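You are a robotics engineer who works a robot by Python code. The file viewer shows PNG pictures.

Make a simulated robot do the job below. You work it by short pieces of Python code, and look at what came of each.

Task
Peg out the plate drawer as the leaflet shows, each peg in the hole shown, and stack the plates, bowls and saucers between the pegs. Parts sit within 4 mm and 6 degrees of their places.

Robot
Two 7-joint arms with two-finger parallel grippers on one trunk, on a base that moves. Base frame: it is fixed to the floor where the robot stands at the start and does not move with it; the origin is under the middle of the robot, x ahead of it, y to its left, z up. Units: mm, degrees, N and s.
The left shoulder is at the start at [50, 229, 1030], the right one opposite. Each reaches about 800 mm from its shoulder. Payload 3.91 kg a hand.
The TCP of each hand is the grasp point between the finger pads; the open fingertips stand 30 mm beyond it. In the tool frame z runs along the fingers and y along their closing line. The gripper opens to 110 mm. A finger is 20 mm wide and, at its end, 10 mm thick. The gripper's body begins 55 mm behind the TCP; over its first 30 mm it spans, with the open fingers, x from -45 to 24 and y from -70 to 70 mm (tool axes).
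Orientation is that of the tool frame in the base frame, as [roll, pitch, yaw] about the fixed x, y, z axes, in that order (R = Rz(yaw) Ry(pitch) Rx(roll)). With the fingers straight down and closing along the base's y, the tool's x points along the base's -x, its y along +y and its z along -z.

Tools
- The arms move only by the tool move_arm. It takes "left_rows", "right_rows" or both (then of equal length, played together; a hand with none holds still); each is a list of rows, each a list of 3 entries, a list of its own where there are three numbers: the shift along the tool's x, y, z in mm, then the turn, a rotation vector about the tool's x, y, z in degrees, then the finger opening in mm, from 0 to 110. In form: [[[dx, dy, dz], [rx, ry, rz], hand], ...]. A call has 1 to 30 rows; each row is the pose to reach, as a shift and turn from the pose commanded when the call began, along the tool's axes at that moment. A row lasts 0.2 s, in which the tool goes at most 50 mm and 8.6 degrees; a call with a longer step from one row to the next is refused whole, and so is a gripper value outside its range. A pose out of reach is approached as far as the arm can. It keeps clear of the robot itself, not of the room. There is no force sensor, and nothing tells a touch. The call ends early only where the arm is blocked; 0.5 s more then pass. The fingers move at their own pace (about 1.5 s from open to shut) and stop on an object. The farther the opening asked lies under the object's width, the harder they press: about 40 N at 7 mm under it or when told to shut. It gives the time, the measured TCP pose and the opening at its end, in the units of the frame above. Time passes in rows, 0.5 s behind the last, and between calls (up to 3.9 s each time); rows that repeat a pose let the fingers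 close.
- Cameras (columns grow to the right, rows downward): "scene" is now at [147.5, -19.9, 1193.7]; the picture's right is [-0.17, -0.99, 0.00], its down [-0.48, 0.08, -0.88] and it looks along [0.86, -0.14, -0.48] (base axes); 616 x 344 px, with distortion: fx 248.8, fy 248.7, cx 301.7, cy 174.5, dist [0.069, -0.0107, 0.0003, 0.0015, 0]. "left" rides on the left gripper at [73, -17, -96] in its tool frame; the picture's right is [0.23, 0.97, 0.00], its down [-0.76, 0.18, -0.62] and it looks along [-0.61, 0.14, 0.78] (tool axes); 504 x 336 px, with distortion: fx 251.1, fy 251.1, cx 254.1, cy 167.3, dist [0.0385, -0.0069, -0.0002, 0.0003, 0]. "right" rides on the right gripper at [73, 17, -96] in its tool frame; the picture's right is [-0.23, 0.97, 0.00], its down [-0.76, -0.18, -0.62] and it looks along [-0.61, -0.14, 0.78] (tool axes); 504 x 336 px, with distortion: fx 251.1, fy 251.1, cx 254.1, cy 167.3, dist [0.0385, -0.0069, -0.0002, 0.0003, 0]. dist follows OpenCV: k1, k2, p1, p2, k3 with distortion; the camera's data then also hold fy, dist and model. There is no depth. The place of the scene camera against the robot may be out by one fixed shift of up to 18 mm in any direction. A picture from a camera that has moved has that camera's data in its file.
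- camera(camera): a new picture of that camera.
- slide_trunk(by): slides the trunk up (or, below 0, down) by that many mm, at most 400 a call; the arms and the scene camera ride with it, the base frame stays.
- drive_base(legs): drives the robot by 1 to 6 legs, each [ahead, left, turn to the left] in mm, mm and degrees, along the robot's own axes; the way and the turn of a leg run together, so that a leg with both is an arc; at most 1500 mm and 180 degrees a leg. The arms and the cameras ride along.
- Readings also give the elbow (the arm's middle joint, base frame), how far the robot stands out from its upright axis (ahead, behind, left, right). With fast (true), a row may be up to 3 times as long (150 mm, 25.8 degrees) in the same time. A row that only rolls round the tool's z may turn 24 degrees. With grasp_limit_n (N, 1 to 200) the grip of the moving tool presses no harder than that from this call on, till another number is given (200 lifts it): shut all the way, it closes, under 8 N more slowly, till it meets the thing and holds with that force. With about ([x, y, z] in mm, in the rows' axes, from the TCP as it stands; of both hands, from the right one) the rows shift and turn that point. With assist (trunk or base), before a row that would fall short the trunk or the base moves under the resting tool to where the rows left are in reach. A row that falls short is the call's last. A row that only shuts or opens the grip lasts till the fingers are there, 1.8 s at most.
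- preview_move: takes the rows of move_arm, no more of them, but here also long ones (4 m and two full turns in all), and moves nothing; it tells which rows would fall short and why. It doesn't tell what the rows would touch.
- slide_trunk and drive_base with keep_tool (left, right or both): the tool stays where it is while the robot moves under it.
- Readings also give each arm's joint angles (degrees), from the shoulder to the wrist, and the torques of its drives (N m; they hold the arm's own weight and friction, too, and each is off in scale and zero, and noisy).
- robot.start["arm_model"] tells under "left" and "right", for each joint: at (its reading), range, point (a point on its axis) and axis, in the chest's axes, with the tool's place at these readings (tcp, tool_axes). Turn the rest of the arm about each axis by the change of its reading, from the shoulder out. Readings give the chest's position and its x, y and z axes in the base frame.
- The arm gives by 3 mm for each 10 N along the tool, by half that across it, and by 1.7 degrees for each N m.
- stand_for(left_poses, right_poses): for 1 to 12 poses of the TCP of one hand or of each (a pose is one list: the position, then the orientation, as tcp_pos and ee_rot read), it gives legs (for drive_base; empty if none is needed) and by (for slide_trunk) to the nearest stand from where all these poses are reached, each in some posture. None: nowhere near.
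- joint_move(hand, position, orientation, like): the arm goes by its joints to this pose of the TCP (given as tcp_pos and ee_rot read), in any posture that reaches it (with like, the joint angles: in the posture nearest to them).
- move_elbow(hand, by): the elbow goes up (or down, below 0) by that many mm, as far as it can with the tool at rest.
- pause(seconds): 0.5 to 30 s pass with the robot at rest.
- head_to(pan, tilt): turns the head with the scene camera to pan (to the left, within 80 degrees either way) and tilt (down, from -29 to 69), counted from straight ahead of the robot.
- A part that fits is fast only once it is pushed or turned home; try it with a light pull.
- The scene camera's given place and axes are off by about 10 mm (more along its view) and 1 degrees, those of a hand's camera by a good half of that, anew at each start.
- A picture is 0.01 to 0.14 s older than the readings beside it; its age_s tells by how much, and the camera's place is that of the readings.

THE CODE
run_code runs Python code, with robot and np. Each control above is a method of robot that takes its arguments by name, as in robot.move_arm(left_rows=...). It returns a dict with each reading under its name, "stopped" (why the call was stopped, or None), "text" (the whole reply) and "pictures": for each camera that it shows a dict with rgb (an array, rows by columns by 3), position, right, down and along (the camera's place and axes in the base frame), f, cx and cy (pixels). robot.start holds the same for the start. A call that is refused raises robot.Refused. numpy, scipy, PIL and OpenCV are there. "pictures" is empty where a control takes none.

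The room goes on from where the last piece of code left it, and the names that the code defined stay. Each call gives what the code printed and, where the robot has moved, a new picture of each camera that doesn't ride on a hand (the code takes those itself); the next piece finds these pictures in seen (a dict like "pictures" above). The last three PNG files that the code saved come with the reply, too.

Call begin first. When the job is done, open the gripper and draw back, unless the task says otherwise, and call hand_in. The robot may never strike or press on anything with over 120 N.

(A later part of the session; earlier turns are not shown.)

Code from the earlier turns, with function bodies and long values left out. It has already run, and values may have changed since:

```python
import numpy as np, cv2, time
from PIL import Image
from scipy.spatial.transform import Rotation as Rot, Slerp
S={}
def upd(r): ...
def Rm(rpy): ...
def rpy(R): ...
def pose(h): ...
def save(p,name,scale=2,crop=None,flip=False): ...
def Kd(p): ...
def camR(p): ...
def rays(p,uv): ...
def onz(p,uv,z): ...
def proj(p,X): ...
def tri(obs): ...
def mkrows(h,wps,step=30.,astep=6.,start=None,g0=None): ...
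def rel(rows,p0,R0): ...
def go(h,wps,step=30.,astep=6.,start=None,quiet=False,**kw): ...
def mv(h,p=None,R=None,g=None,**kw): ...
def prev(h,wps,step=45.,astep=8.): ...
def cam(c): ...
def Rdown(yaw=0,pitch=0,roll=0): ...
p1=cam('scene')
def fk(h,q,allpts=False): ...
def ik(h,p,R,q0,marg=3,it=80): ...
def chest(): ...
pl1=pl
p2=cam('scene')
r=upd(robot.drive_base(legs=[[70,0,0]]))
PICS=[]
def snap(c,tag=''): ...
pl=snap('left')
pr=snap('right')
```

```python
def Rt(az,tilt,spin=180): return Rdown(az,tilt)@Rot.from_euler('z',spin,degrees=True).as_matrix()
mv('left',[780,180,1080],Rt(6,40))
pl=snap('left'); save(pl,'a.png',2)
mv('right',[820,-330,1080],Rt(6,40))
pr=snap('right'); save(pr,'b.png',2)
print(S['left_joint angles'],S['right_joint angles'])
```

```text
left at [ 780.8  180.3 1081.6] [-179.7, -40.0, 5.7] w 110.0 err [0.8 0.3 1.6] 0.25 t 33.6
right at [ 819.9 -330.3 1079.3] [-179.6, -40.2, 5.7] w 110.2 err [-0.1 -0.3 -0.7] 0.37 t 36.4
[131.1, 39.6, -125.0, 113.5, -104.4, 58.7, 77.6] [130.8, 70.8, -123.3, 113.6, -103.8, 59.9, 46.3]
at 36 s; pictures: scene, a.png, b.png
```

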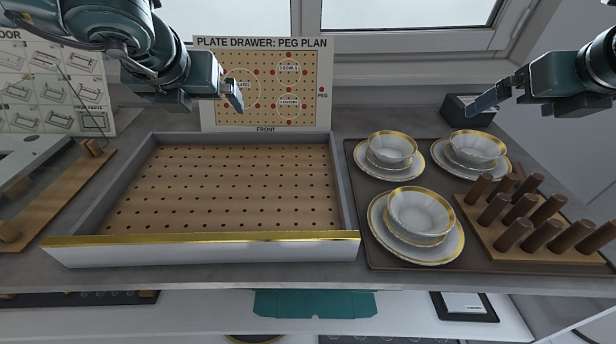

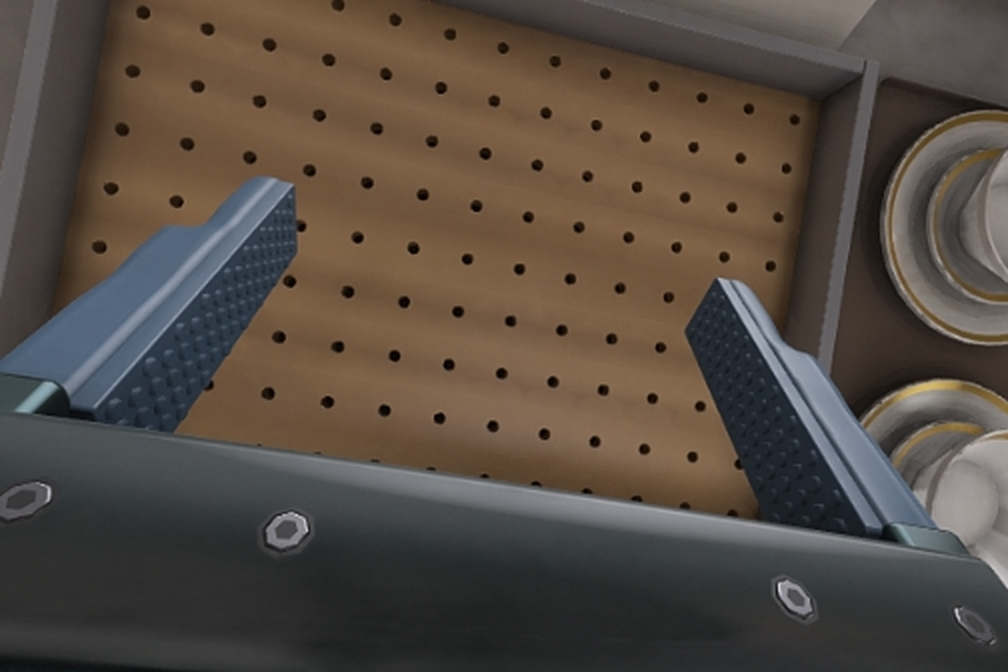

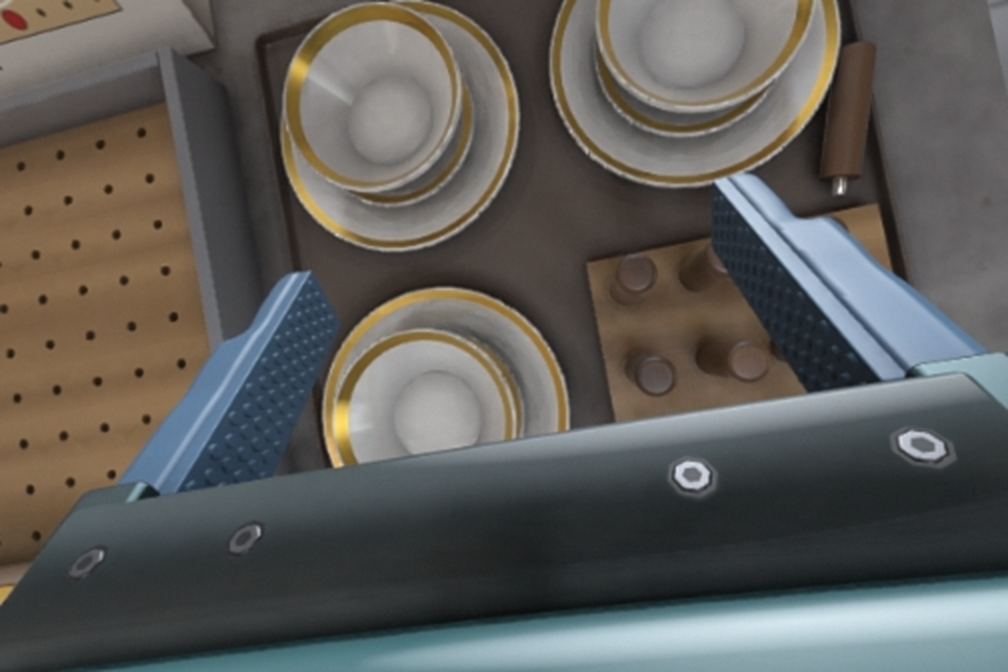

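```python
lib4=r'''
from scipy import ndimage as ndi
from scipy.optimize import least_squares
def holes(p,sig=None,thr=0.3):
    a=p['rgb'].astype(np.float32); r=a[...,0]
    k=sig or 15
    bg=cv2.morphologyEx(r,cv2.MORPH_CLOSE,cv2.getStructuringElement(cv2.MORPH_ELLIPSE,(k,k)))
    bg=cv2.medianBlur(p['rgb'][...,0].copy(),2*k+1).astype(np.float32)
    bb=cv2.medianBlur(p['rgb'][...,2].copy(),2*k+1).astype(np.float32)
    wood=(bg>1.35*bb)&(bg>60)
    d=np.clip((bg-r)/(bg+1),0,1)
    lab,n=ndi.label((d>thr)&wood); out=[]
    for i,sl in enumerate(ndi.find_objects(lab)):
        m=lab[sl]==i+1; ar=m.sum(); hh,ww=m.shape
        if ar<3 or max(hh,ww)>k*1.3 or ar<0.5*hh*ww or max(hh,ww)>2.8*min(hh,ww): continue
        y0,y1,x0,x1=sl[0].start-3,sl[0].stop+3,sl[1].start-3,sl[1].stop+3
        if y0<0 or x0<0 or y1>r.shape[0] or x1>r.shape[1]: continue
        M=lab[y0:y1,x0:x1]==i+1; M2=ndi.binary_dilation(M,iterations=2); ring=~M2
        A=a[y0:y1,x0:x1]
        if (A[...,0][ring]>1.25*A[...,2][ring]).mean()<0.97: continue
        b=np.median(A[...,0][ring]); w=np.clip((b-A[...,0])/b-0.08,0,None); w=np.minimum(w,0.8*w.max())*M2
        yy,xx=np.mgrid[y0:y1,x0:x1]
        out.append([(w*xx).sum()/w.sum(),(w*yy).sum()/w.sum(),ar])
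    return np.array(out).reshape(-1,3)
def draw(p,pts,name,scale=2,col=(255,0,0),pts2=None,crop=None,lines=None,rad=2):
    a=p['rgb']; x0=y0=0
    if crop is not None: a=a[crop[1]:crop[3],crop[0]:crop[2]]; x0,y0=crop[:2]
    im=np.ascontiguousarray(cv2.resize(a,None,fx=scale,fy=scale,interpolation=cv2.INTER_CUBIC))
    f=lambda u:(int(round(((u[0]-x0+.5)*scale-.5)*16)),int(round(((u[1]-y0+.5)*scale-.5)*16)))
    for P,c in((pts,col),(pts2,(0,255,0))):
        if P is None: continue
        for u in P:
            if abs(u[0])<2000 and abs(u[1])<2000: cv2.circle(im,f(u),rad*16,c,-1,cv2.LINE_AA,4)
    for L in (lines or []):
        for u,v in zip(L[:-1],L[1:]):
            if max(abs(np.r_[u,v]))<2000: cv2.line(im,f(u),f(v),(0,255,255),1,cv2.LINE_AA,4)
    if name: Image.fromarray(im).save(name)
    return im
'''
open('lib4.py','w').write(lib4); exec(lib4)
H=holes(pl); draw(pl,H,'a.png'); print(len(H))
X=onz(pl,H[:,:2],836); 
print(X[np.argsort(X[:,0])][-16:])
ps=snap('scene'); Hs=holes(ps,9,0.25); draw(ps,Hs,'b.png'); print(len(Hs))
print(tri([(pl,(397,59.5)),(ps,(322,150))]), tri([(pl,(397,59.5)),(pr,(70.5,66))]))
```

```text
84
[[ 953.7  205.2  836. ]
 [ 958.4  166.4  836. ]
 [ 962.6  127.4  836. ]
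 [ 967.    88.3  836. ]
 [ 971.8   49.5  836. ]
 [ 976.1   10.4  836. ]
 [ 980.5  -28.5  836. ]
 [ 984.2  287.2  836. ]
 [ 988.6  248.3  836. ]
 [ 992.9  209.6  836. ]
 [ 997.4  170.4  836. ]
 [1001.9  131.7  836. ]
 [1006.1   92.8  836. ]
 [1010.7   53.6  836. ]
 [1015.1   14.7  836. ]
 [1019.5  -24.4  836. ]]
132
(array([1022.6,  -27.7,  835.8]), [2.5323291153378413, 1.068874541025241]) (array([1005.3,  -15.7,  848.7]), [3.6242764137722325, 3.601538164111599])
at 36 s; pictures: a.png, b.png
```

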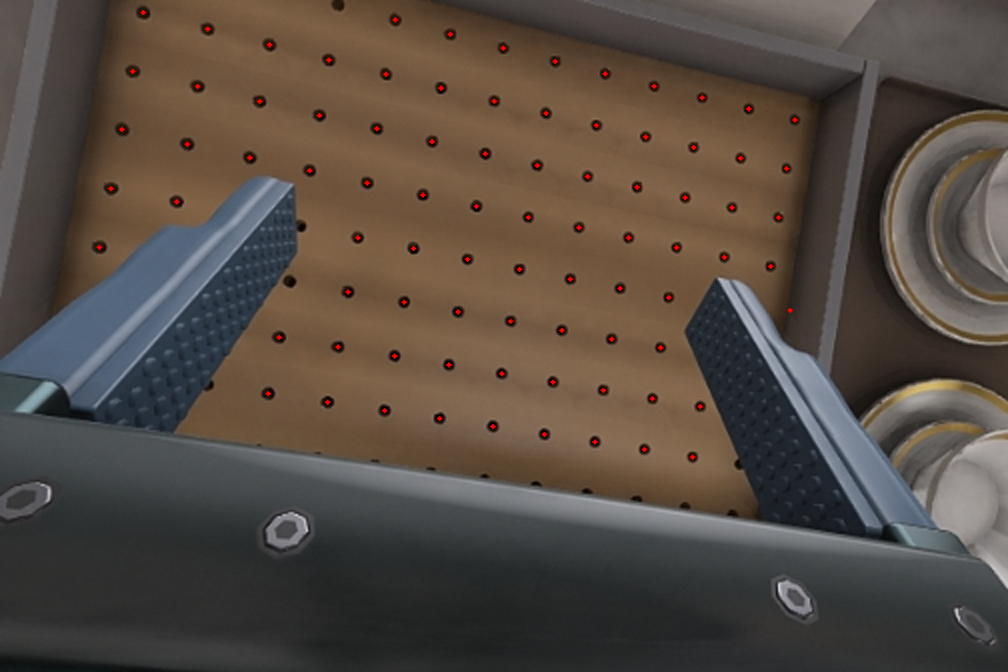

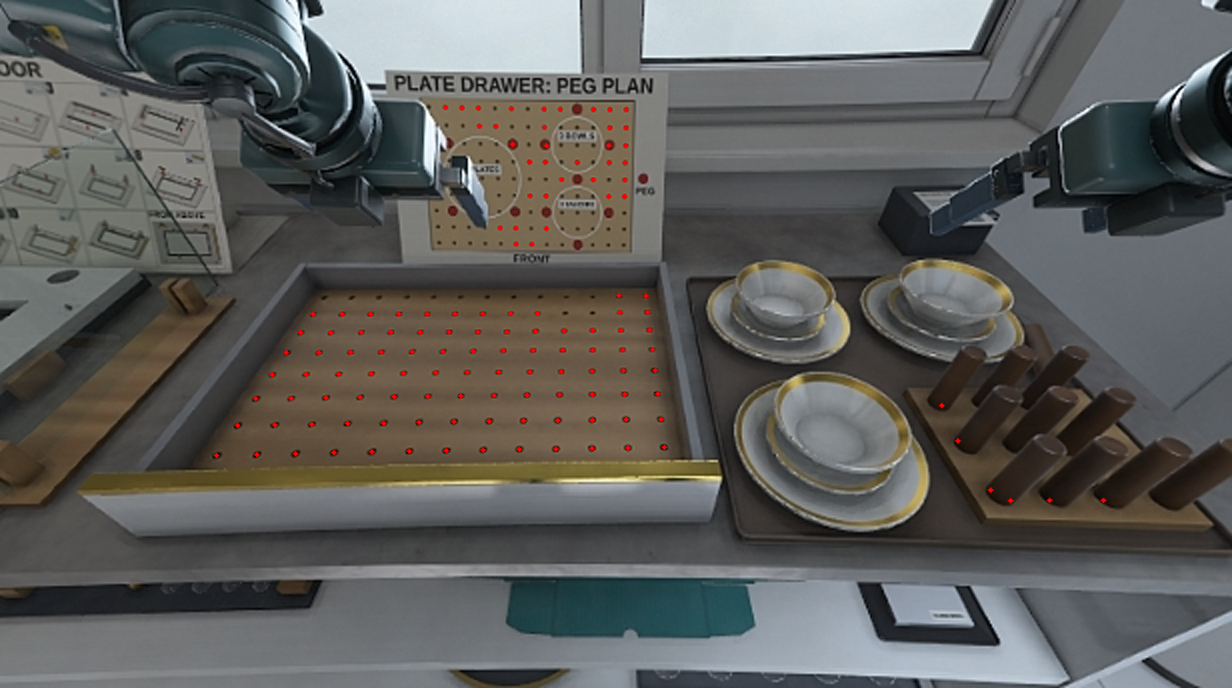

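```python
CAL=[pl]
for p,R in [([860,200,1000],Rt(6,30,180)),([880,130,970],Rt(-15,15,150)),([860,180,1000],Rt(6,0,120)),([800,200,990],Rt(6,10,80)),([760,160,1010],Rt(6,0,20)),([820,220,1000],Rt(6,20,170)),([880,180,1000],Rt(6,10,230)),([800,250,1030],Rt(-30,45,180))]:
    r=mv('left',p,R,astep=8,quiet=True); upd(robot.pause(seconds=0.5))
    q=snap('left','cal'); CAL.append(q); print(len(holes(q,21)),S['left_elbow'],S['left_joint angles'])
mv('left',[960,190,1060],Rt(6,95),astep=8)
q=snap('left','leaflet'); save(q,'a.png',2)
im=np.vstack([np.hstack([c['rgb'] for c in CAL[i:i+3]]) for i in (0,3,6)]); save(im,'b.png',1)
```

```text
63 [533.9, 362.6, 1256.3] [115.1, 31.3, -125.2, 88.7, -94.4, 52.3, 60.4]
50 [581.5, 300.3, 1216.1] [104.4, 18.5, -116.4, 65.6, -73.9, 62.7, 52.5]
left at [ 859.7  182.9 1001. ] [-179.7, 0.3, 66.3] w 110.0 err [-0.3  2.9  1. ] 0.52 t 41.6
59 [583.6, 292.1, 1228.2] [106.7, 17.1, -118.9, 54.2, -62.7, 81.3, 91.2]
81 [532.5, 361.4, 1266.1] [117.8, 31.2, -127.4, 88.1, -72.3, 63.8, 148.1]
left at [ 777.5  177.6 1001.8] [176.3, 2.1, 139.6] w 110.0 err [17.5 17.6 -8.2] 26.67 t 45.6
79 [530.7, 295.6, 1332.2] [130.5, 17.6, -146.8, 88.1, -46.2, 56.9, 172.3]
67 [519.3, 379.1, 1256.0] [117.1, 36.1, -124.6, 91.3, -84.5, 59.6, 62.3]
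66 [578.6, 305.7, 1223.9] [105.5, 20.1, -114.0, 60.1, -73.9, 73.6, -13.3]
74 [425.9, 467.6, 1199.5] [110.9, 62.0, -113.7, 104.7, -86.8, 38.3, 7.0]
left at [ 894.6  215.8 1048.4] [-165.5, -73.7, -22.8] w 110.0 err [-65.4  25.8 -11.6] 25.41 t 56.3
at 56 s; pictures: scene, a.png, b.png
```

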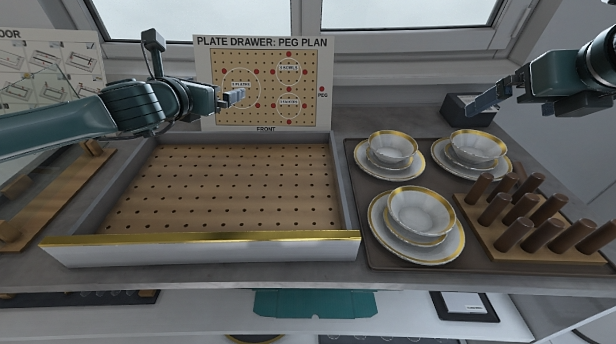

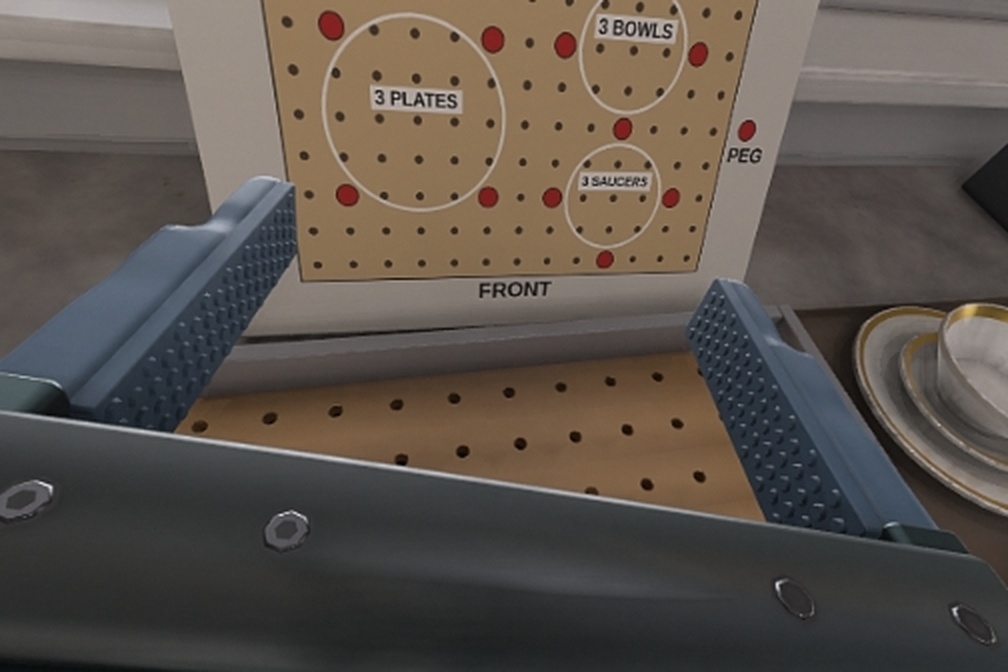

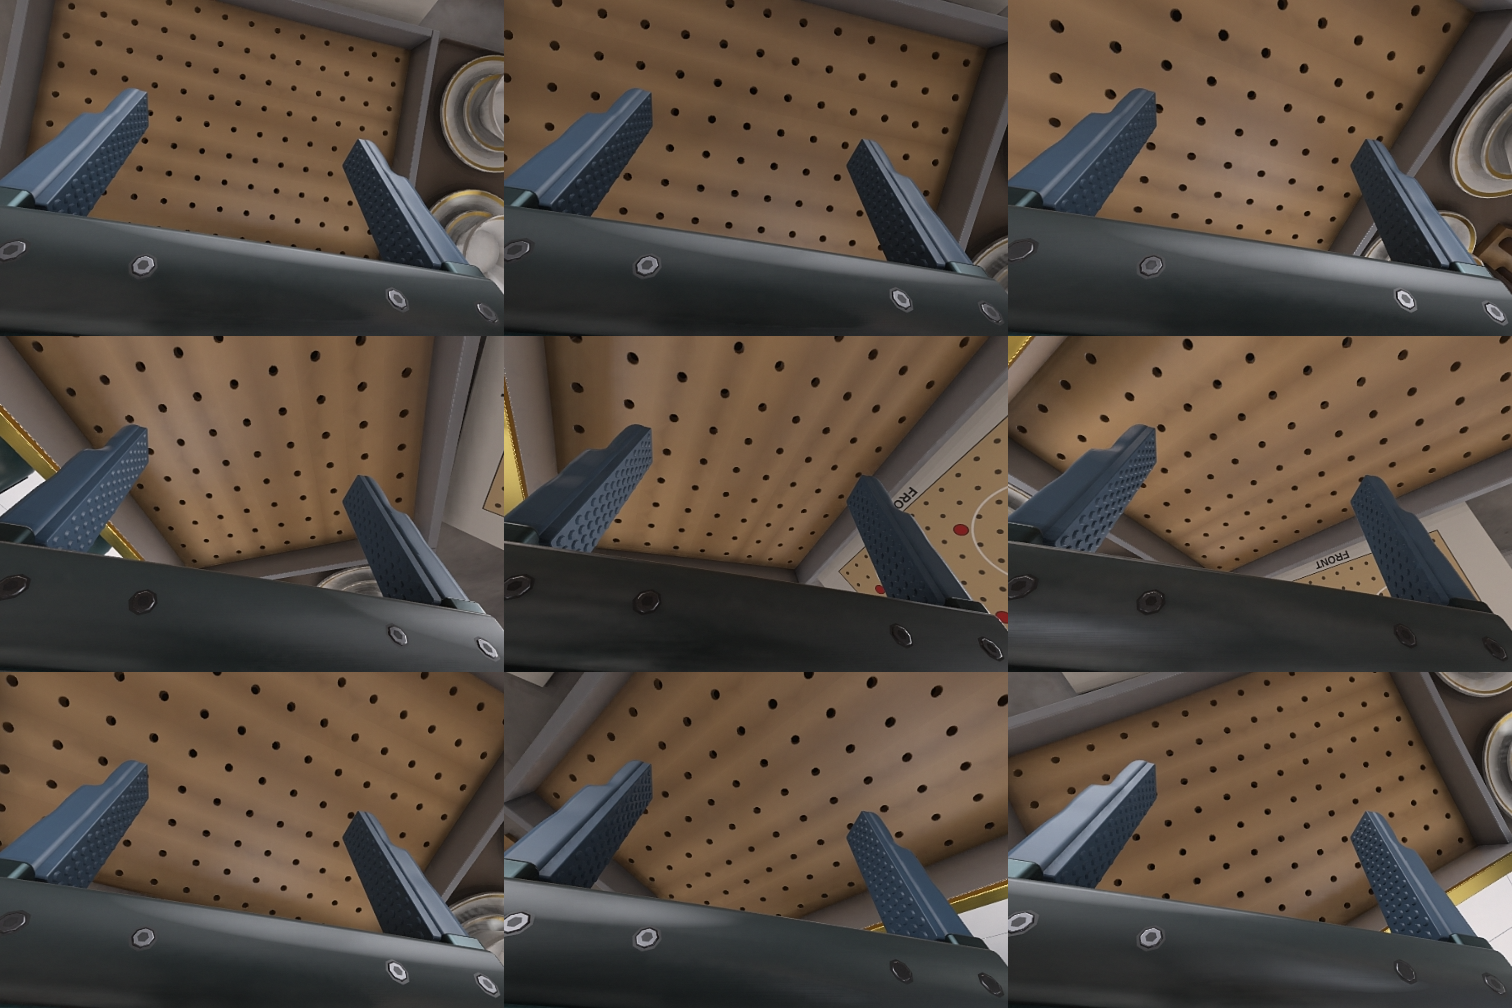

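```python
lib5=r'''
CORR={'left':np.zeros(6),'right':np.zeros(6),'scene':np.zeros(6)}
def cc(p,x=None,extra=None):
    """picture with corrected camera pose (x: shift in cam axes mm, rotvec deg)"""
    x=CORR[p['cam']] if x is None else x
    if extra is not None: x=x+extra
    R=camR(p); q=dict(p); q['position']=np.array(p['position'])+R@x[:3]
    R2=R@Rot.from_rotvec(np.radians(x[3:6])).as_matrix()
    q['right'],q['down'],q['along']=R2.T
    return q
def gridpt(g,row,col):
    a=np.radians(g[3]); u=np.array([np.cos(a),np.sin(a),0]); v=np.array([-np.sin(a),np.cos(a),0])
    row=np.array(row,float);col=np.array(col,float)
    return np.array(g[:3])+(4-row)[...,None]*g[4]*u+(6-col)[...,None]*g[4]*v
def assign(p,H,g,tol=0.3):
    X=onz(p,H[:,:2],g[2])-np.array(g[:3]); a=np.radians(g[3])
    row=4-(X[:,0]*np.cos(a)+X[:,1]*np.sin(a))/g[4]; col=6-(-X[:,0]*np.sin(a)+X[:,1]*np.cos(a))/g[4]
    r,c=np.round(row),np.round(col)
    ok=(abs(row-r)<tol)&(abs(col-c)<tol)&(r>=0)&(r<=8)&(c>=0)&(c<=12)
    return H[ok,:2],r[ok],c[ok]
'''
open('lib5.py','w').write(lib5); exec(lib5)
g=np.array([0,0,836,6.4,39.2]); g[:2]=(np.array([1019.5,-24.4,836])-gridpt(g,0,12))[:2]; print(g)
CAL.append(q)
for p in CAL: p['H']=holes(p,21)
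def calib(CAL,g,cams,its=3,verbose=True,fixg=False):
    for it in range(its):
        A=[assign(cc(p),p['H'],g,0.35) for p in CAL]
        n=len(CAL); nc=len(cams)
        def res(x):
            gg=g if fixg else x[:5]; out=[]
            for i,(p,(uv,r,c)) in enumerate(zip(CAL,A)):
                k=cams.index(p['cam']); e=x[5+6*nc+6*i:5+6*nc+6*i+6]
                out.append(((proj(cc(p,x[5+6*k:11+6*k],e),gridpt(gg,r,c))-uv)/0.3).ravel())
            E=x[5+6*nc:].reshape(-1,6)/np.array([.5,.5,.5,.12,.12,.12])
            out.append(E.ravel()); out.append((x[5:5+6*nc].reshape(-1,6)/np.array([8,8,8,1,1,1])).ravel()); out.append((x[:5]-g)*1e-3)
            return np.concatenate(out)
        x0=np.r_[g,np.concatenate([CORR[c] for c in cams]),np.zeros(6*n)]
        s=least_squares(res,x0,loss='soft_l1',f_scale=2.)
        x=s.x
        if not fixg: g=x[:5]
        for k,c in enumerate(cams): CORR[c]=x[5+6*k:11+6*k]
    if verbose:
        np.set_printoptions(precision=2)
        cov=np.linalg.inv(s.jac.T@s.jac); sd=np.sqrt(np.diag(cov))
        print('grid',g,sd[:5]); 
        for k,c in enumerate(cams): print(c,CORR[c],sd[5+6*k:11+6*k])
        for i,(p,(uv,r,c)) in enumerate(zip(CAL,A)):
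            e=x[5+6*nc+6*i:5+6*nc+6*i+6]
            d=proj(cc(p,None,e),gridpt(g,r,c))-uv
            print(p['cam'],len(uv),'/',len(p['H']),'med',np.median(np.linalg.norm(d,axis=1)).round(2),e)
    return g
g=calib(CAL,g,['left'])
for p in CAL[:4]: print(p['R'].T@(p['position']-p['tcp']), p['age_s'])
```

```text
[837.5 191.9 836.    6.4  39.2]
grid [838.56 192.75 819.91   6.82  39.9 ] [0.32 0.29 0.95 0.11 0.15]
left [ 1.02 -0.89  8.31 -0.06 -0.26 -0.55] [0.3  0.42 0.93 0.05 0.05 0.1 ]
left 83 / 83 med 0.09 [-0.27 -0.18 -0.54 -0.08 -0.04  0.03]
left 62 / 63 med 0.09 [-0.93 -0.03  0.69  0.06 -0.03 -0.01]
left 49 / 50 med 0.08 [ 0.3   0.01  0.24  0.02  0.04 -0.01]
left 58 / 59 med 0.09 [-0.09 -0.4   0.06  0.03  0.07 -0.  ]
left 62 / 81 med 0.09 [ 0.35  0.43 -0.63  0.    0.01  0.1 ]
left 70 / 79 med 0.14 [-0.31 -0.08 -0.18  0.01 -0.07  0.01]
left 67 / 67 med 0.1 [ 0.31  0.55 -0.71 -0.04 -0.06 -0.02]
left 65 / 66 med 0.11 [-1.05 -0.5   0.79  0.06 -0.08  0.01]
left 74 / 74 med 0.08 [ 0.95 -0.17 -0.5   0.03  0.06 -0.02]
left 15 / 82 med 0.12 [ 0.51  0.41  1.18 -0.09  0.12 -0.1 ]
[ 71.95 -17.3  -95.4 ] 0.045
[ 73.02 -16.62 -96.69] 0.028
[ 73.17 -18.81 -96.92] 0.041
[ 72.51 -17.01 -95.87] 0.036
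at 56 s; pictures: none, as the robot has not moved
```

```python
mv('left',[740,330,1130],Rt(6,30),astep=8)
CALR=[]
for p,R in [([830,-20,1080],Rt(20,40,180)),([860,40,1000],Rt(20,30,180)),([870,60,980],Rt(25,15,200)),([850,40,1000],Rt(6,5,240)),([800,50,990],Rt(6,10,275)),([820,70,1000],Rt(20,20,190)),([860,60,990],Rt(20,10,140)),([790,60,1020],Rt(50,45,180))]:
    r=mv('right',p,R,astep=8,quiet=True); upd(robot.pause(seconds=0.5))
    q=snap('right','cal'); q['H']=holes(q,21); CALR.append(q); print(len(q['H']),S['right_elbow'],S['right_joint angles'])
im=np.vstack([np.hstack([c['rgb'] for c in (CALR+CALR[:1])[i:i+3]]) for i in (0,3,6)]); save(im,'b.png',1)
g=calib(CAL+CALR,g,['left','right'])
```

```text
left at [ 737.4  329.  1128.9] [179.7, -30.1, 6.1] w 110.0 err [-2.6 -1.  -1.1] 0.28 t 58.3
92 [617.3, -340.6, 1279.3] [117.7, 22.3, -110.7, 98.3, -103.7, 58.7, 69.4]
63 [649.0, -259.9, 1230.7] [105.8, 8.0, -111.1, 76.5, -95.9, 58.1, 59.4]
60 [648.2, -199.4, 1192.6] [98.9, -3.0, -106.2, 50.7, -81.0, 70.5, 53.8]
63 [644.4, -197.0, 1208.2] [101.4, -4.0, -106.6, 46.9, -73.2, 82.2, 108.4]
72 [638.9, -220.5, 1239.0] [108.0, 0.3, -112.7, 69.6, -74.4, 72.2, 159.6]
65 [643.0, -225.1, 1229.3] [105.7, 1.8, -108.3, 71.2, -85.6, 66.9, 65.9]
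42 [641.4, -189.4, 1191.2] [99.0, -4.8, -103.9, 47.3, -79.5, 77.3, -3.0]
75 [644.4, -332.3, 1215.4] [104.4, 21.3, -106.2, 100.4, -112.1, 42.1, 50.0]
grid [838.33 192.48 819.03   6.68  39.97] [0.26 0.26 0.6  0.08 0.09]
left [ 1.1  -0.96  8.66 -0.08 -0.31 -0.42] [0.28 0.36 0.76 0.05 0.05 0.08]
right [ 1.36  2.75  2.    0.43 -0.4   0.46] [0.3  0.39 0.76 0.05 0.05 0.08]
left 83 / 83 med 0.09 [-0.31  0.05 -0.67 -0.11 -0.01  0.05]
left 62 / 63 med 0.1 [-0.8   0.1   0.78  0.05 -0.01  0.  ]
left 49 / 50 med 0.09 [ 0.45  0.12  0.51  0.    0.03 -0.  ]
left 58 / 59 med 0.09 [-0.17 -0.42  0.21  0.05  0.03 -0.01]
left 62 / 81 med 0.1 [ 0.08  0.16 -0.77  0.01 -0.05  0.07]
left 70 / 79 med 0.14 [-0.51 -0.5  -0.45  0.04 -0.12 -0.01]
left 67 / 67 med 0.1 [ 0.3   0.61 -0.61 -0.04 -0.07 -0.01]
left 65 / 66 med 0.11 [-0.56 -0.68  0.7   0.1  -0.1   0.02]
left 74 / 74 med 0.08 [ 0.92 -0.03 -0.52  0.02  0.11 -0.01]
left 15 / 82 med 0.11 [ 0.73  0.53  1.09 -0.14  0.21 -0.11]
right 91 / 92 med 0.11 [ 0.36 -0.08 -0.15 -0.01  0.05  0.01]
right 62 / 63 med 0.11 [-0.23  0.19 -1.03 -0.1  -0.03 -0.02]
right 60 / 60 med 0.11 [ 0.32 -0.6   0.29 -0.   -0.    0.03]
right 58 / 63 med 0.11 [-0.5   0.59 -0.31  0.04  0.   -0.02]
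right 56 / 72 med 0.11 [-0.21  1.06 -0.1  -0.06 -0.03 -0.06]
right 64 / 65 med 0.11 [-0.16 -0.43  0.81  0.07 -0.01  0.04]
right 42 / 42 med 0.1 [ 0.45 -0.03  0.03  0.06 -0.   -0.  ]
right 74 / 75 med 0.09 [-0.01 -0.42  0.34  0.01  0.02  0.01]
at 77 s; pictures: scene, b.png
```

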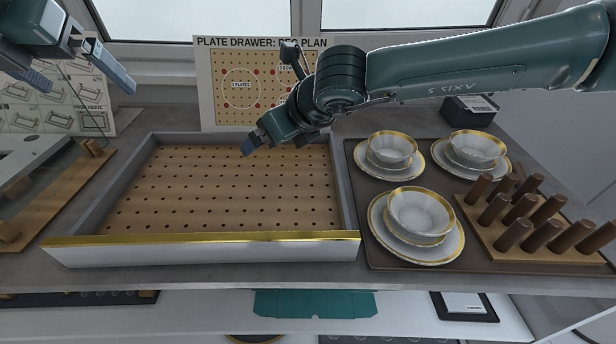

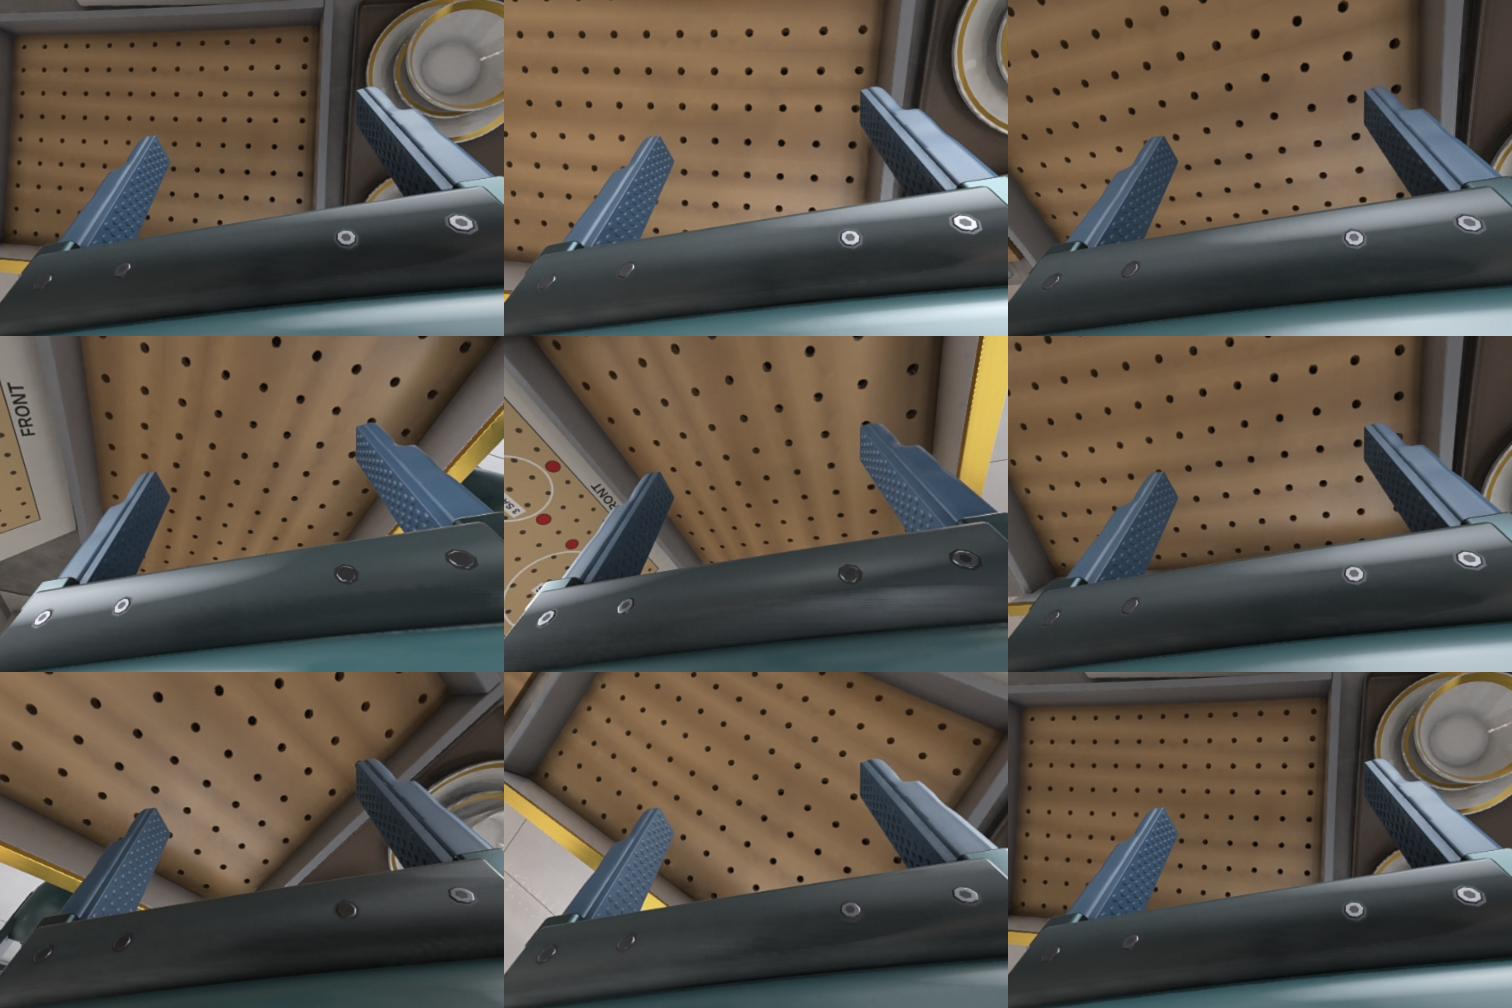

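```python
g[4]=40.; g[2]=818.9
YAW=g[3]; RW=Rot.from_euler('z',YAW,degrees=True).as_matrix(); OW=np.array([g[0],g[1],0])
def W(u,v=None,z=None):
    a=np.array(u,float) if v is None else np.array([u,v,z],float)
    return OW+a@RW.T
def toW(X): return (np.array(X,float)-OW)@RW
def RtW(az,tilt,spin=180): return Rt(az+YAW,tilt,spin)
np.set_printoptions(precision=1)
print(toW([[749,-544,917],[709,-580,810],[677,-110,810],[273,-43,0]]))
SUR=[]
for p,R in [(W(0,-400,1050),RtW(0,35)),(W(-100,-450,1020),RtW(0,35)),(W(-130,-640,1030),RtW(0,35)),(W(-20,-660,1020),RtW(0,35)),(W(40,-560,1020),RtW(0,40))]:
    r=mv('right',p,R,astep=8,quiet=True); upd(robot.pause(seconds=0.5))
    q=cc(snap('right','sur')); SUR.append(q); print(S['right_elbow'],S['right_joint angles'])
save(np.vstack([SUR[0]['rgb'],SUR[1]['rgb']]),'a.png',2); save(np.vstack([SUR[2]['rgb'],SUR[3]['rgb']]),'b.png',2); save(SUR[4],'c.png',2)
```

```text
[[-174.4 -721.1  917. ]
 [-218.3 -752.2  810. ]
 [-195.4 -281.7  810. ]
 [-588.9 -168.1    0. ]]
[583.9, -446.6, 1230.5] [112.4, 44.3, -111.0, 96.3, -103.7, 61.5, 56.4]
[510.9, -524.2, 1208.8] [115.9, 64.5, -114.8, 120.3, -111.4, 63.9, 60.8]
[393.2, -572.7, 1149.6] [116.2, 90.8, -109.1, 108.6, -98.7, 63.3, 18.8]
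right at [ 892.8 -467.9 1019.9] [-179.9, -35.1, 6.8] w 110.2 err [-2.4 -2.5 -0.1] 0.22 t 85.1
[489.0, -539.4, 1187.8] [112.1, 70.4, -115.3, 81.6, -88.1, 52.1, 10.5]
right at [ 943.9 -355.7 1017.4] [-179.9, -40.0, 6.5] w 110.2 err [ 0.7  3.4 -2.6] 0.14 t 87.0
[552.9, -492.3, 1204.1] [109.0, 55.6, -116.4, 81.4, -97.3, 45.1, 31.0]
at 88 s; pictures: scene, a.png, b.png, c.png
```

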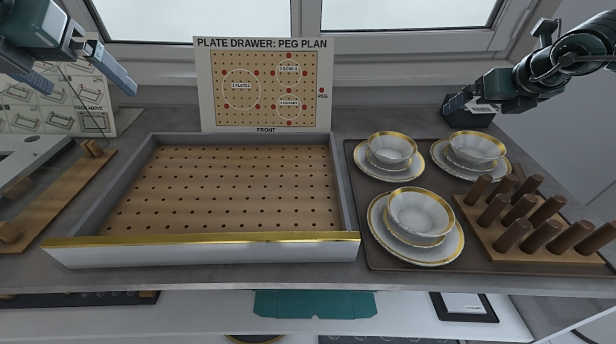

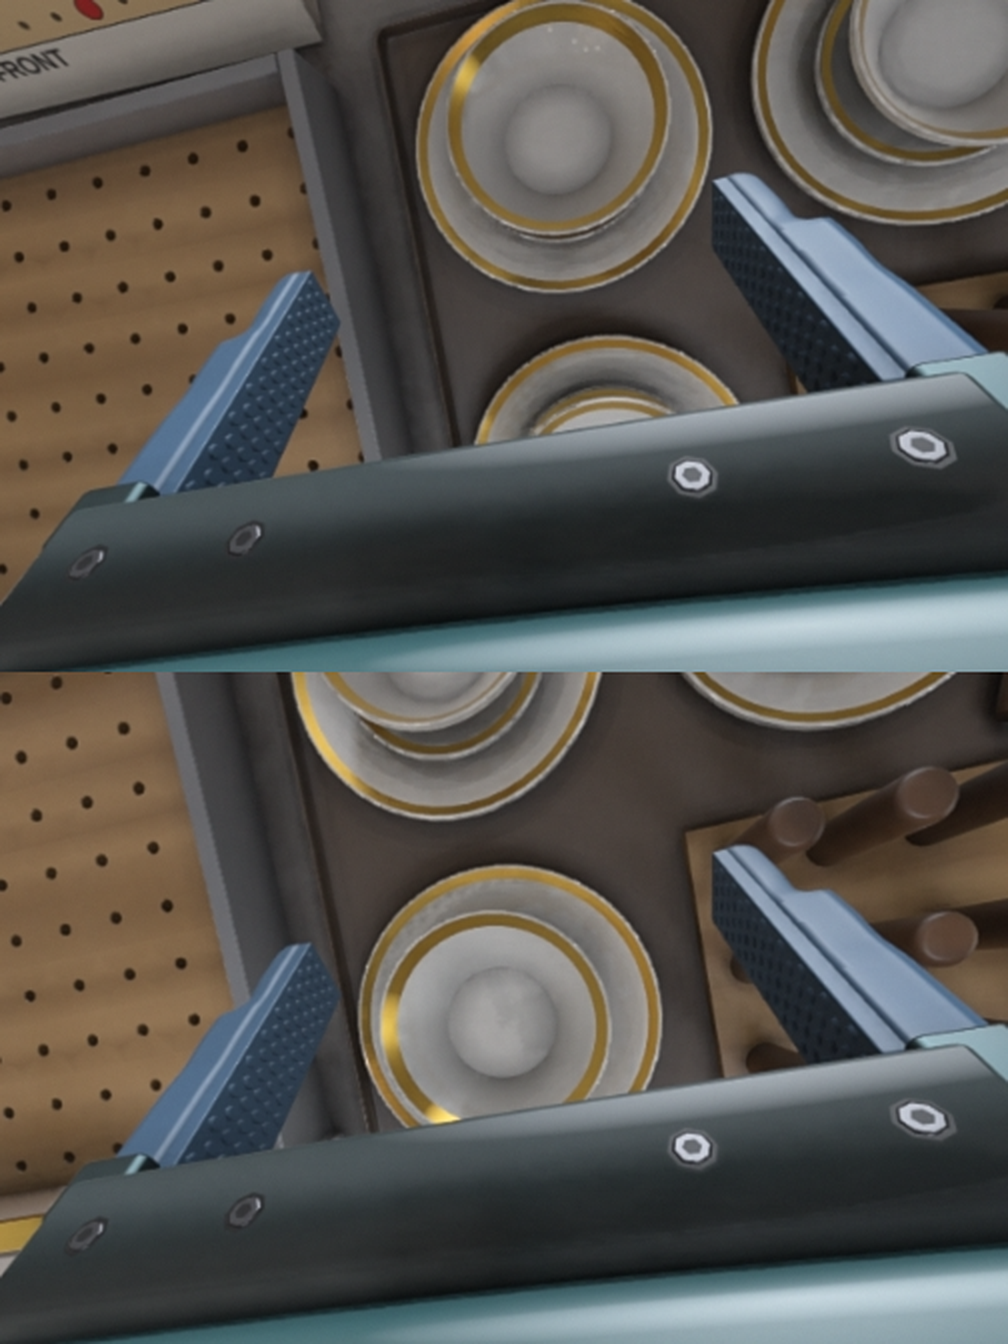

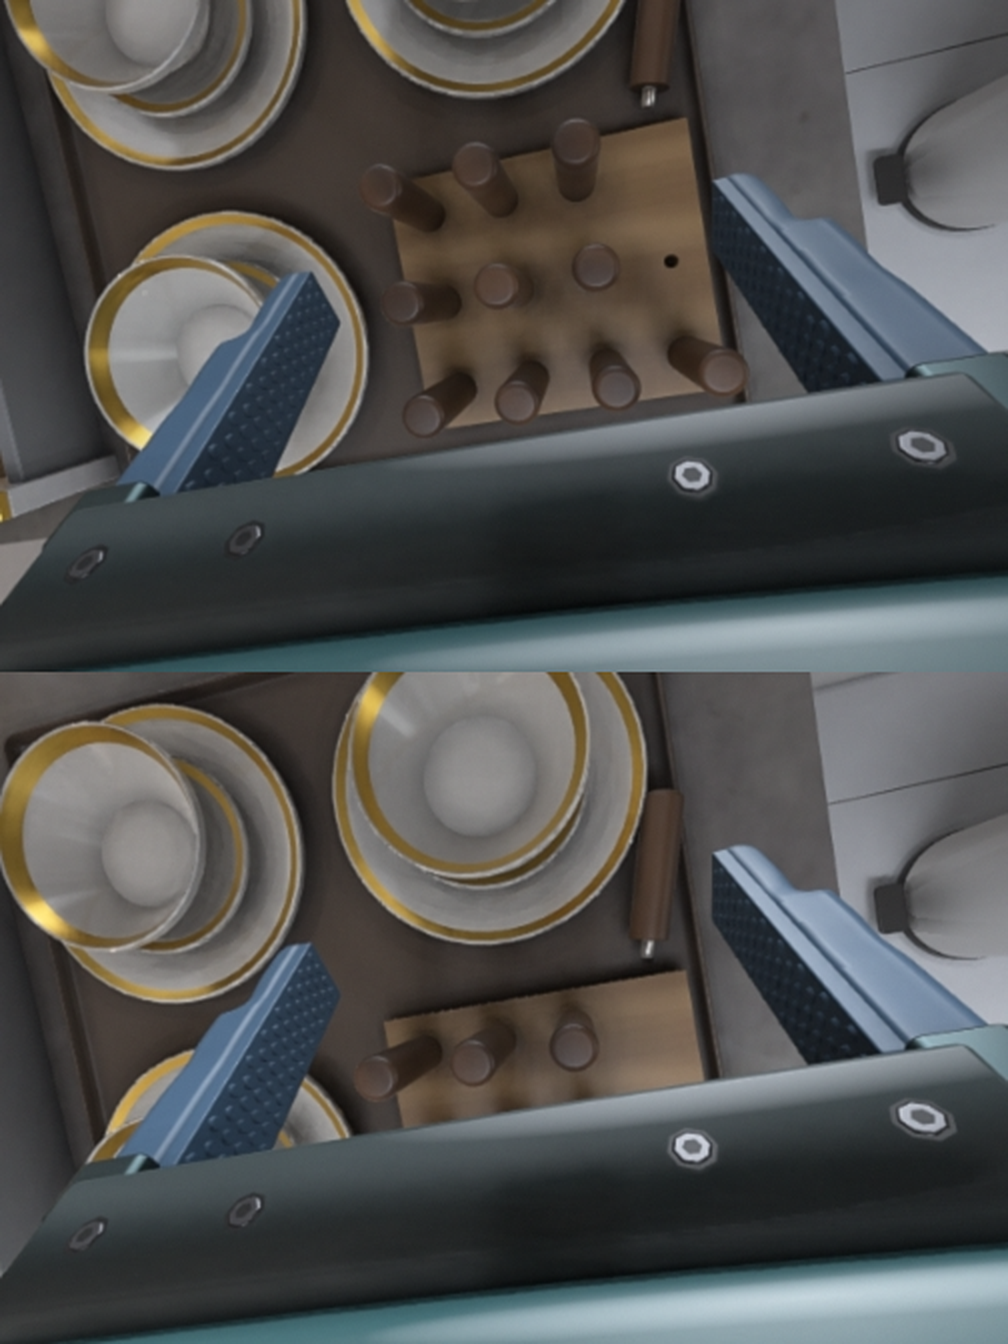

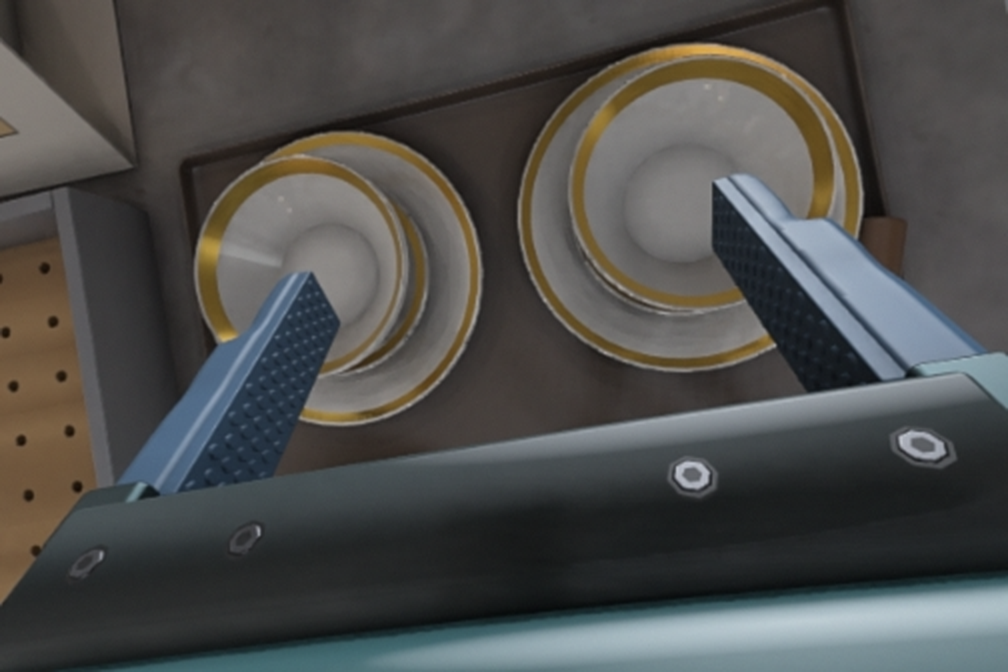

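```python
h2=lambda u:((u[0]+.5)/2-.5,(u[1]+.5)/2-.5)
T=lambda *obs:(lambda r:(toW(r[0]).round(1),np.round(r[1],2)))(tri([(p,h2(u)) for p,u in obs]))
print(T((SUR[2],(381,186)),(SUR[3],(378,405)),(SUR[1],(795,150))))
print(T((SUR[2],(475,164)),(SUR[3],(474,389)),(SUR[1],(927,121))))
print(T((SUR[2],(575,140)),(SUR[3],(573,373))))
print(T((SUR[2],(497,285)),(SUR[1],(947,266))))
print('rack BR corner',T((SUR[2],(686,118)),(SUR[3],(683,298))),'BL',T((SUR[3],(385,349)),(SUR[1],(686,158))))
print('pin tip',T((SUR[2],(648,104)),(SUR[3],(648,283)),(cc(pr),(839,193))))
print('tray BL',T((SUR[0],(381,35)),(SUR[4],(185,161))))
print('drawer BR top outer',T((SUR[0],(293,49)),(SUR[4],(68,186))))
lib6=r'''
def ortho(p,z,u0,u1,v0,v1,s=3):
    """top view at height z in W: up = +u, left = +v"""
    us=u1-np.arange(int((u1-u0)*s))/s; vs=v1-np.arange(int((v1-v0)*s))/s
    U,V=np.meshgrid(us,vs,indexing='ij'); X=W(np.c_[U.ravel(),V.ravel(),np.full(U.size,z)])
    uv=proj(p,X).astype(np.float32).reshape(U.shape+(2,))
    return cv2.remap(p['rgb'],uv[...,0],uv[...,1],cv2.INTER_CUBIC)
def circ(c,n=72,t=None):
    t=np.linspace(0,2*np.pi,n) if t is None else t
    X=np.c_[c[0]+c[3]*np.cos(t),c[1]+c[3]*np.sin(t),np.full(len(t),c[2])]
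    if len(c)>4: X[:,2]+=c[3]*(np.cos(t)*np.tan(np.radians(c[4]))+np.sin(t)*np.tan(np.radians(c[5])))
    return W(X)
def samp(img,uv):
    return ndi.map_coordinates(img,[uv[...,1],uv[...,0]],order=1,mode='nearest')
def gold(p):
    a=p['rgb'].astype(np.float32); return ((a[...,0]+a[...,1])/2-a[...,2])/(a.sum(2)/3+25)
'''
open('lib6.py','w').write(lib6); exec(lib6)
save(np.hstack([gold(SUR[0]),gold(SUR[4])]).clip(0,1).__mul__(255).astype(np.uint8),'a.png',1.5)
```

```text
(array([ -54.2, -570.4,  897.8]), array([0.8, 0.8, 0.5]))
(array([ -54.8, -620.4,  898. ]), array([0.7, 0.6, 0.2]))
(array([ -55.5, -669.8,  899.9]), array([1.2, 1.2]))
(array([-115.2, -620.1,  897.1]), array([0.1, 0.2]))
rack BR corner (array([ -33.4, -741.4,  815. ]), array([1.4, 1.4])) BL (array([ -28.9, -546. ,  817.3]), array([0.2, 0.2]))
pin tip (array([ -20.4, -721.6,  815.6]), array([0.8, 0.7, 0.7]))
tray BL (array([ 215.9, -316.4,  809.2]), array([2.1, 1.9]))
drawer BR top outer (array([ 192.2, -272.8,  858.3]), array([1.6, 1.5]))
at 88 s; pictures: a.png
```

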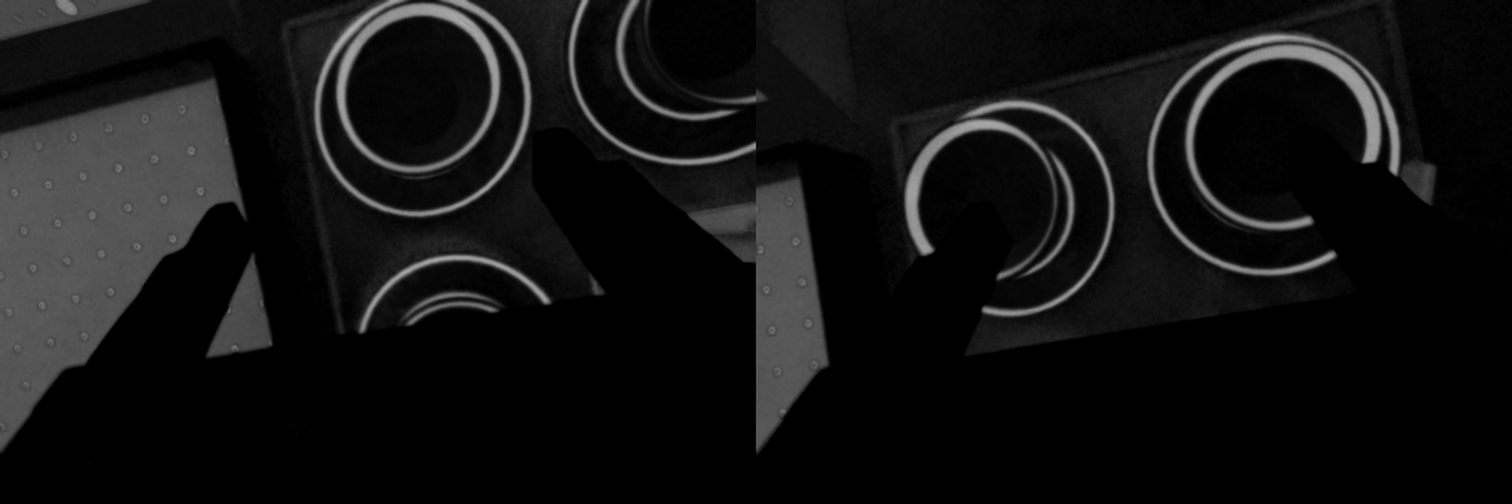

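```python
lib7=r'''
def ridge_pts(p,c,win=4.,n=120,thr=0.3,mode='gold'):
    t=np.linspace(0,2*np.pi,n,endpoint=False)
    uv=proj(p,circ(c,t=t)); tg=proj(p,circ(c,t=t+.01))-uv; tg/=np.linalg.norm(tg,axis=1,keepdims=True)
    nr=np.c_[tg[:,1],-tg[:,0]]; ctr=proj(p,W(c[:3]))[0]
    nr*=np.sign(((uv-ctr)*nr).sum(1))[:,None]
    ext=win+7; s=np.arange(-ext,ext+.01,.25); Gd=p.setdefault('gold',gold(p)) 
    P=uv[:,None]+s[None,:,None]*nr[:,None]; V=samp(Gd,P); Hh,Ww=Gd.shape
    out=[]
    for i in range(n):
        if not(6<uv[i,0]<Ww-7 and 6<uv[i,1]<Hh-7): continue
        v=V[i]; m=abs(s)<=win
        if v[m].max()<thr: continue
        pk=[k for k in np.where(m)[0] if v[k]>thr and v[k]>=v[k-1] and v[k]>=v[k+1]]
        if not pk: continue
        k=min(pk,key=lambda k:abs(s[k])); hf=0.55*v[k]
        a=k
        while a>0 and v[a]>hf: a-=1
        b=k
        while b<len(s)-1 and v[b]>hf: b+=1
        if a==0 or b==len(s)-1: continue
        sa=s[a]+.25*(hf-v[a])/(v[a+1]-v[a]); sb=s[b]-.25*(hf-v[b])/(v[b-1]-v[b])
        sm={'gold':(sa+sb)/2,'out':sb,'in':sa}[mode]
        out.append(np.r_[t[i],uv[i]+sm*nr[i],nr[i]])
    return np.array(out).reshape(-1,5)
def fitcirc(pics,c,wins=(5,3,2,1.5),fix=(),mode='gold',verbose=True,thr=0.3):
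    c=np.array(c,float); free=[i for i in range(len(c)) if i not in fix]
    for w in wins:
        O=[(p,ridge_pts(p,c,w+(0 if mode=='gold' else 2),mode=mode,thr=thr)) for p in pics]; O=[(p,o) for p,o in O if len(o)>8]
        if not O: print('no pts'); return c
        def res(x):
            cc_=c.copy(); cc_[free]=x
            return np.concatenate([((proj(p,circ(cc_,t=o[:,0]))-o[:,1:3])*o[:,3:5]).sum(1) for p,o in O])
        s=least_squares(res,c[free],loss='cauchy',f_scale=max(.4,w/4)); c[free]=s.x
    if verbose: print(c.round(1),'n',[len(o) for p,o in O],'mad',np.median(abs(s.fun)).round(2))
    return c
'''
open('lib7.py','w').write(lib7); exec(lib7)
def guess(p,u,ue,z):
    a=toW(onz(p,h2(u),z))[0]; b=toW(onz(p,h2(ue),z))[0]; return np.r_[a,np.linalg.norm(a-b)]
SP=SUR+[cc(pr),cc(pl),cc(CALR[0])]
for p in SP: p.pop('gold',None)
print('bowl bottoms',T((SUR[0],(558,140)),(SUR[4],(330,271)),(SUR[3],(152,181))),T((SUR[4],(688,203)),(SUR[3],(481,105))))
D={}
D['pBL']=fitcirc(SP,guess(SUR[0],(564,143),(564,285),828))
D['pBR']=fitcirc(SP,guess(SUR[4],(692,209),(692,363),828))
D['pF']=fitcirc(SP,guess(SUR[1],(511,345),(511,200),828))
D['bBL']=fitcirc(SP,guess(SUR[0],(558,120),(558,225),875))
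D['bBR']=fitcirc(SP,guess(SUR[4],(702,187),(702,301),875))
D['bF']=fitcirc(SP,guess(SUR[1],(496,354),(496,247),875))
ims=[draw(p,None,None,2,lines=[proj(p,circ(c)) for c in D.values()]) for p in SUR]
save(np.vstack(ims[:2]),'a.png',1); save(np.vstack(ims[3:5]),'b.png',1)
```

```text
bowl bottoms (array([ 106.9, -423.7,  836.1]), array([1.9, 2.8, 1. ])) (array([ 100.8, -643.5,  840. ]), array([1., 1.]))
[ 106.1 -422.6  824.5   92.1] n [102, 51, 55, 90, 79, 96, 61, 40] mad 0.43
[ 102.8 -642.9  825.    92.9] n [39, 22, 39, 63, 102, 69] mad 0.41
[-119.8 -416.6  824.5   91.5] n [45, 86, 72, 25, 62, 26] mad 0.31
[ 104.9 -423.1  869.4   58.7] n [116, 10, 14, 66, 48, 82, 31] mad 0.16
[ 103.3 -642.3  868.4   59.2] n [79, 101, 25] mad 0.22
[-119.7 -417.   869.    58.3] n [23, 95, 58, 73] mad 0.15
at 88 s; pictures: a.png, b.png
```

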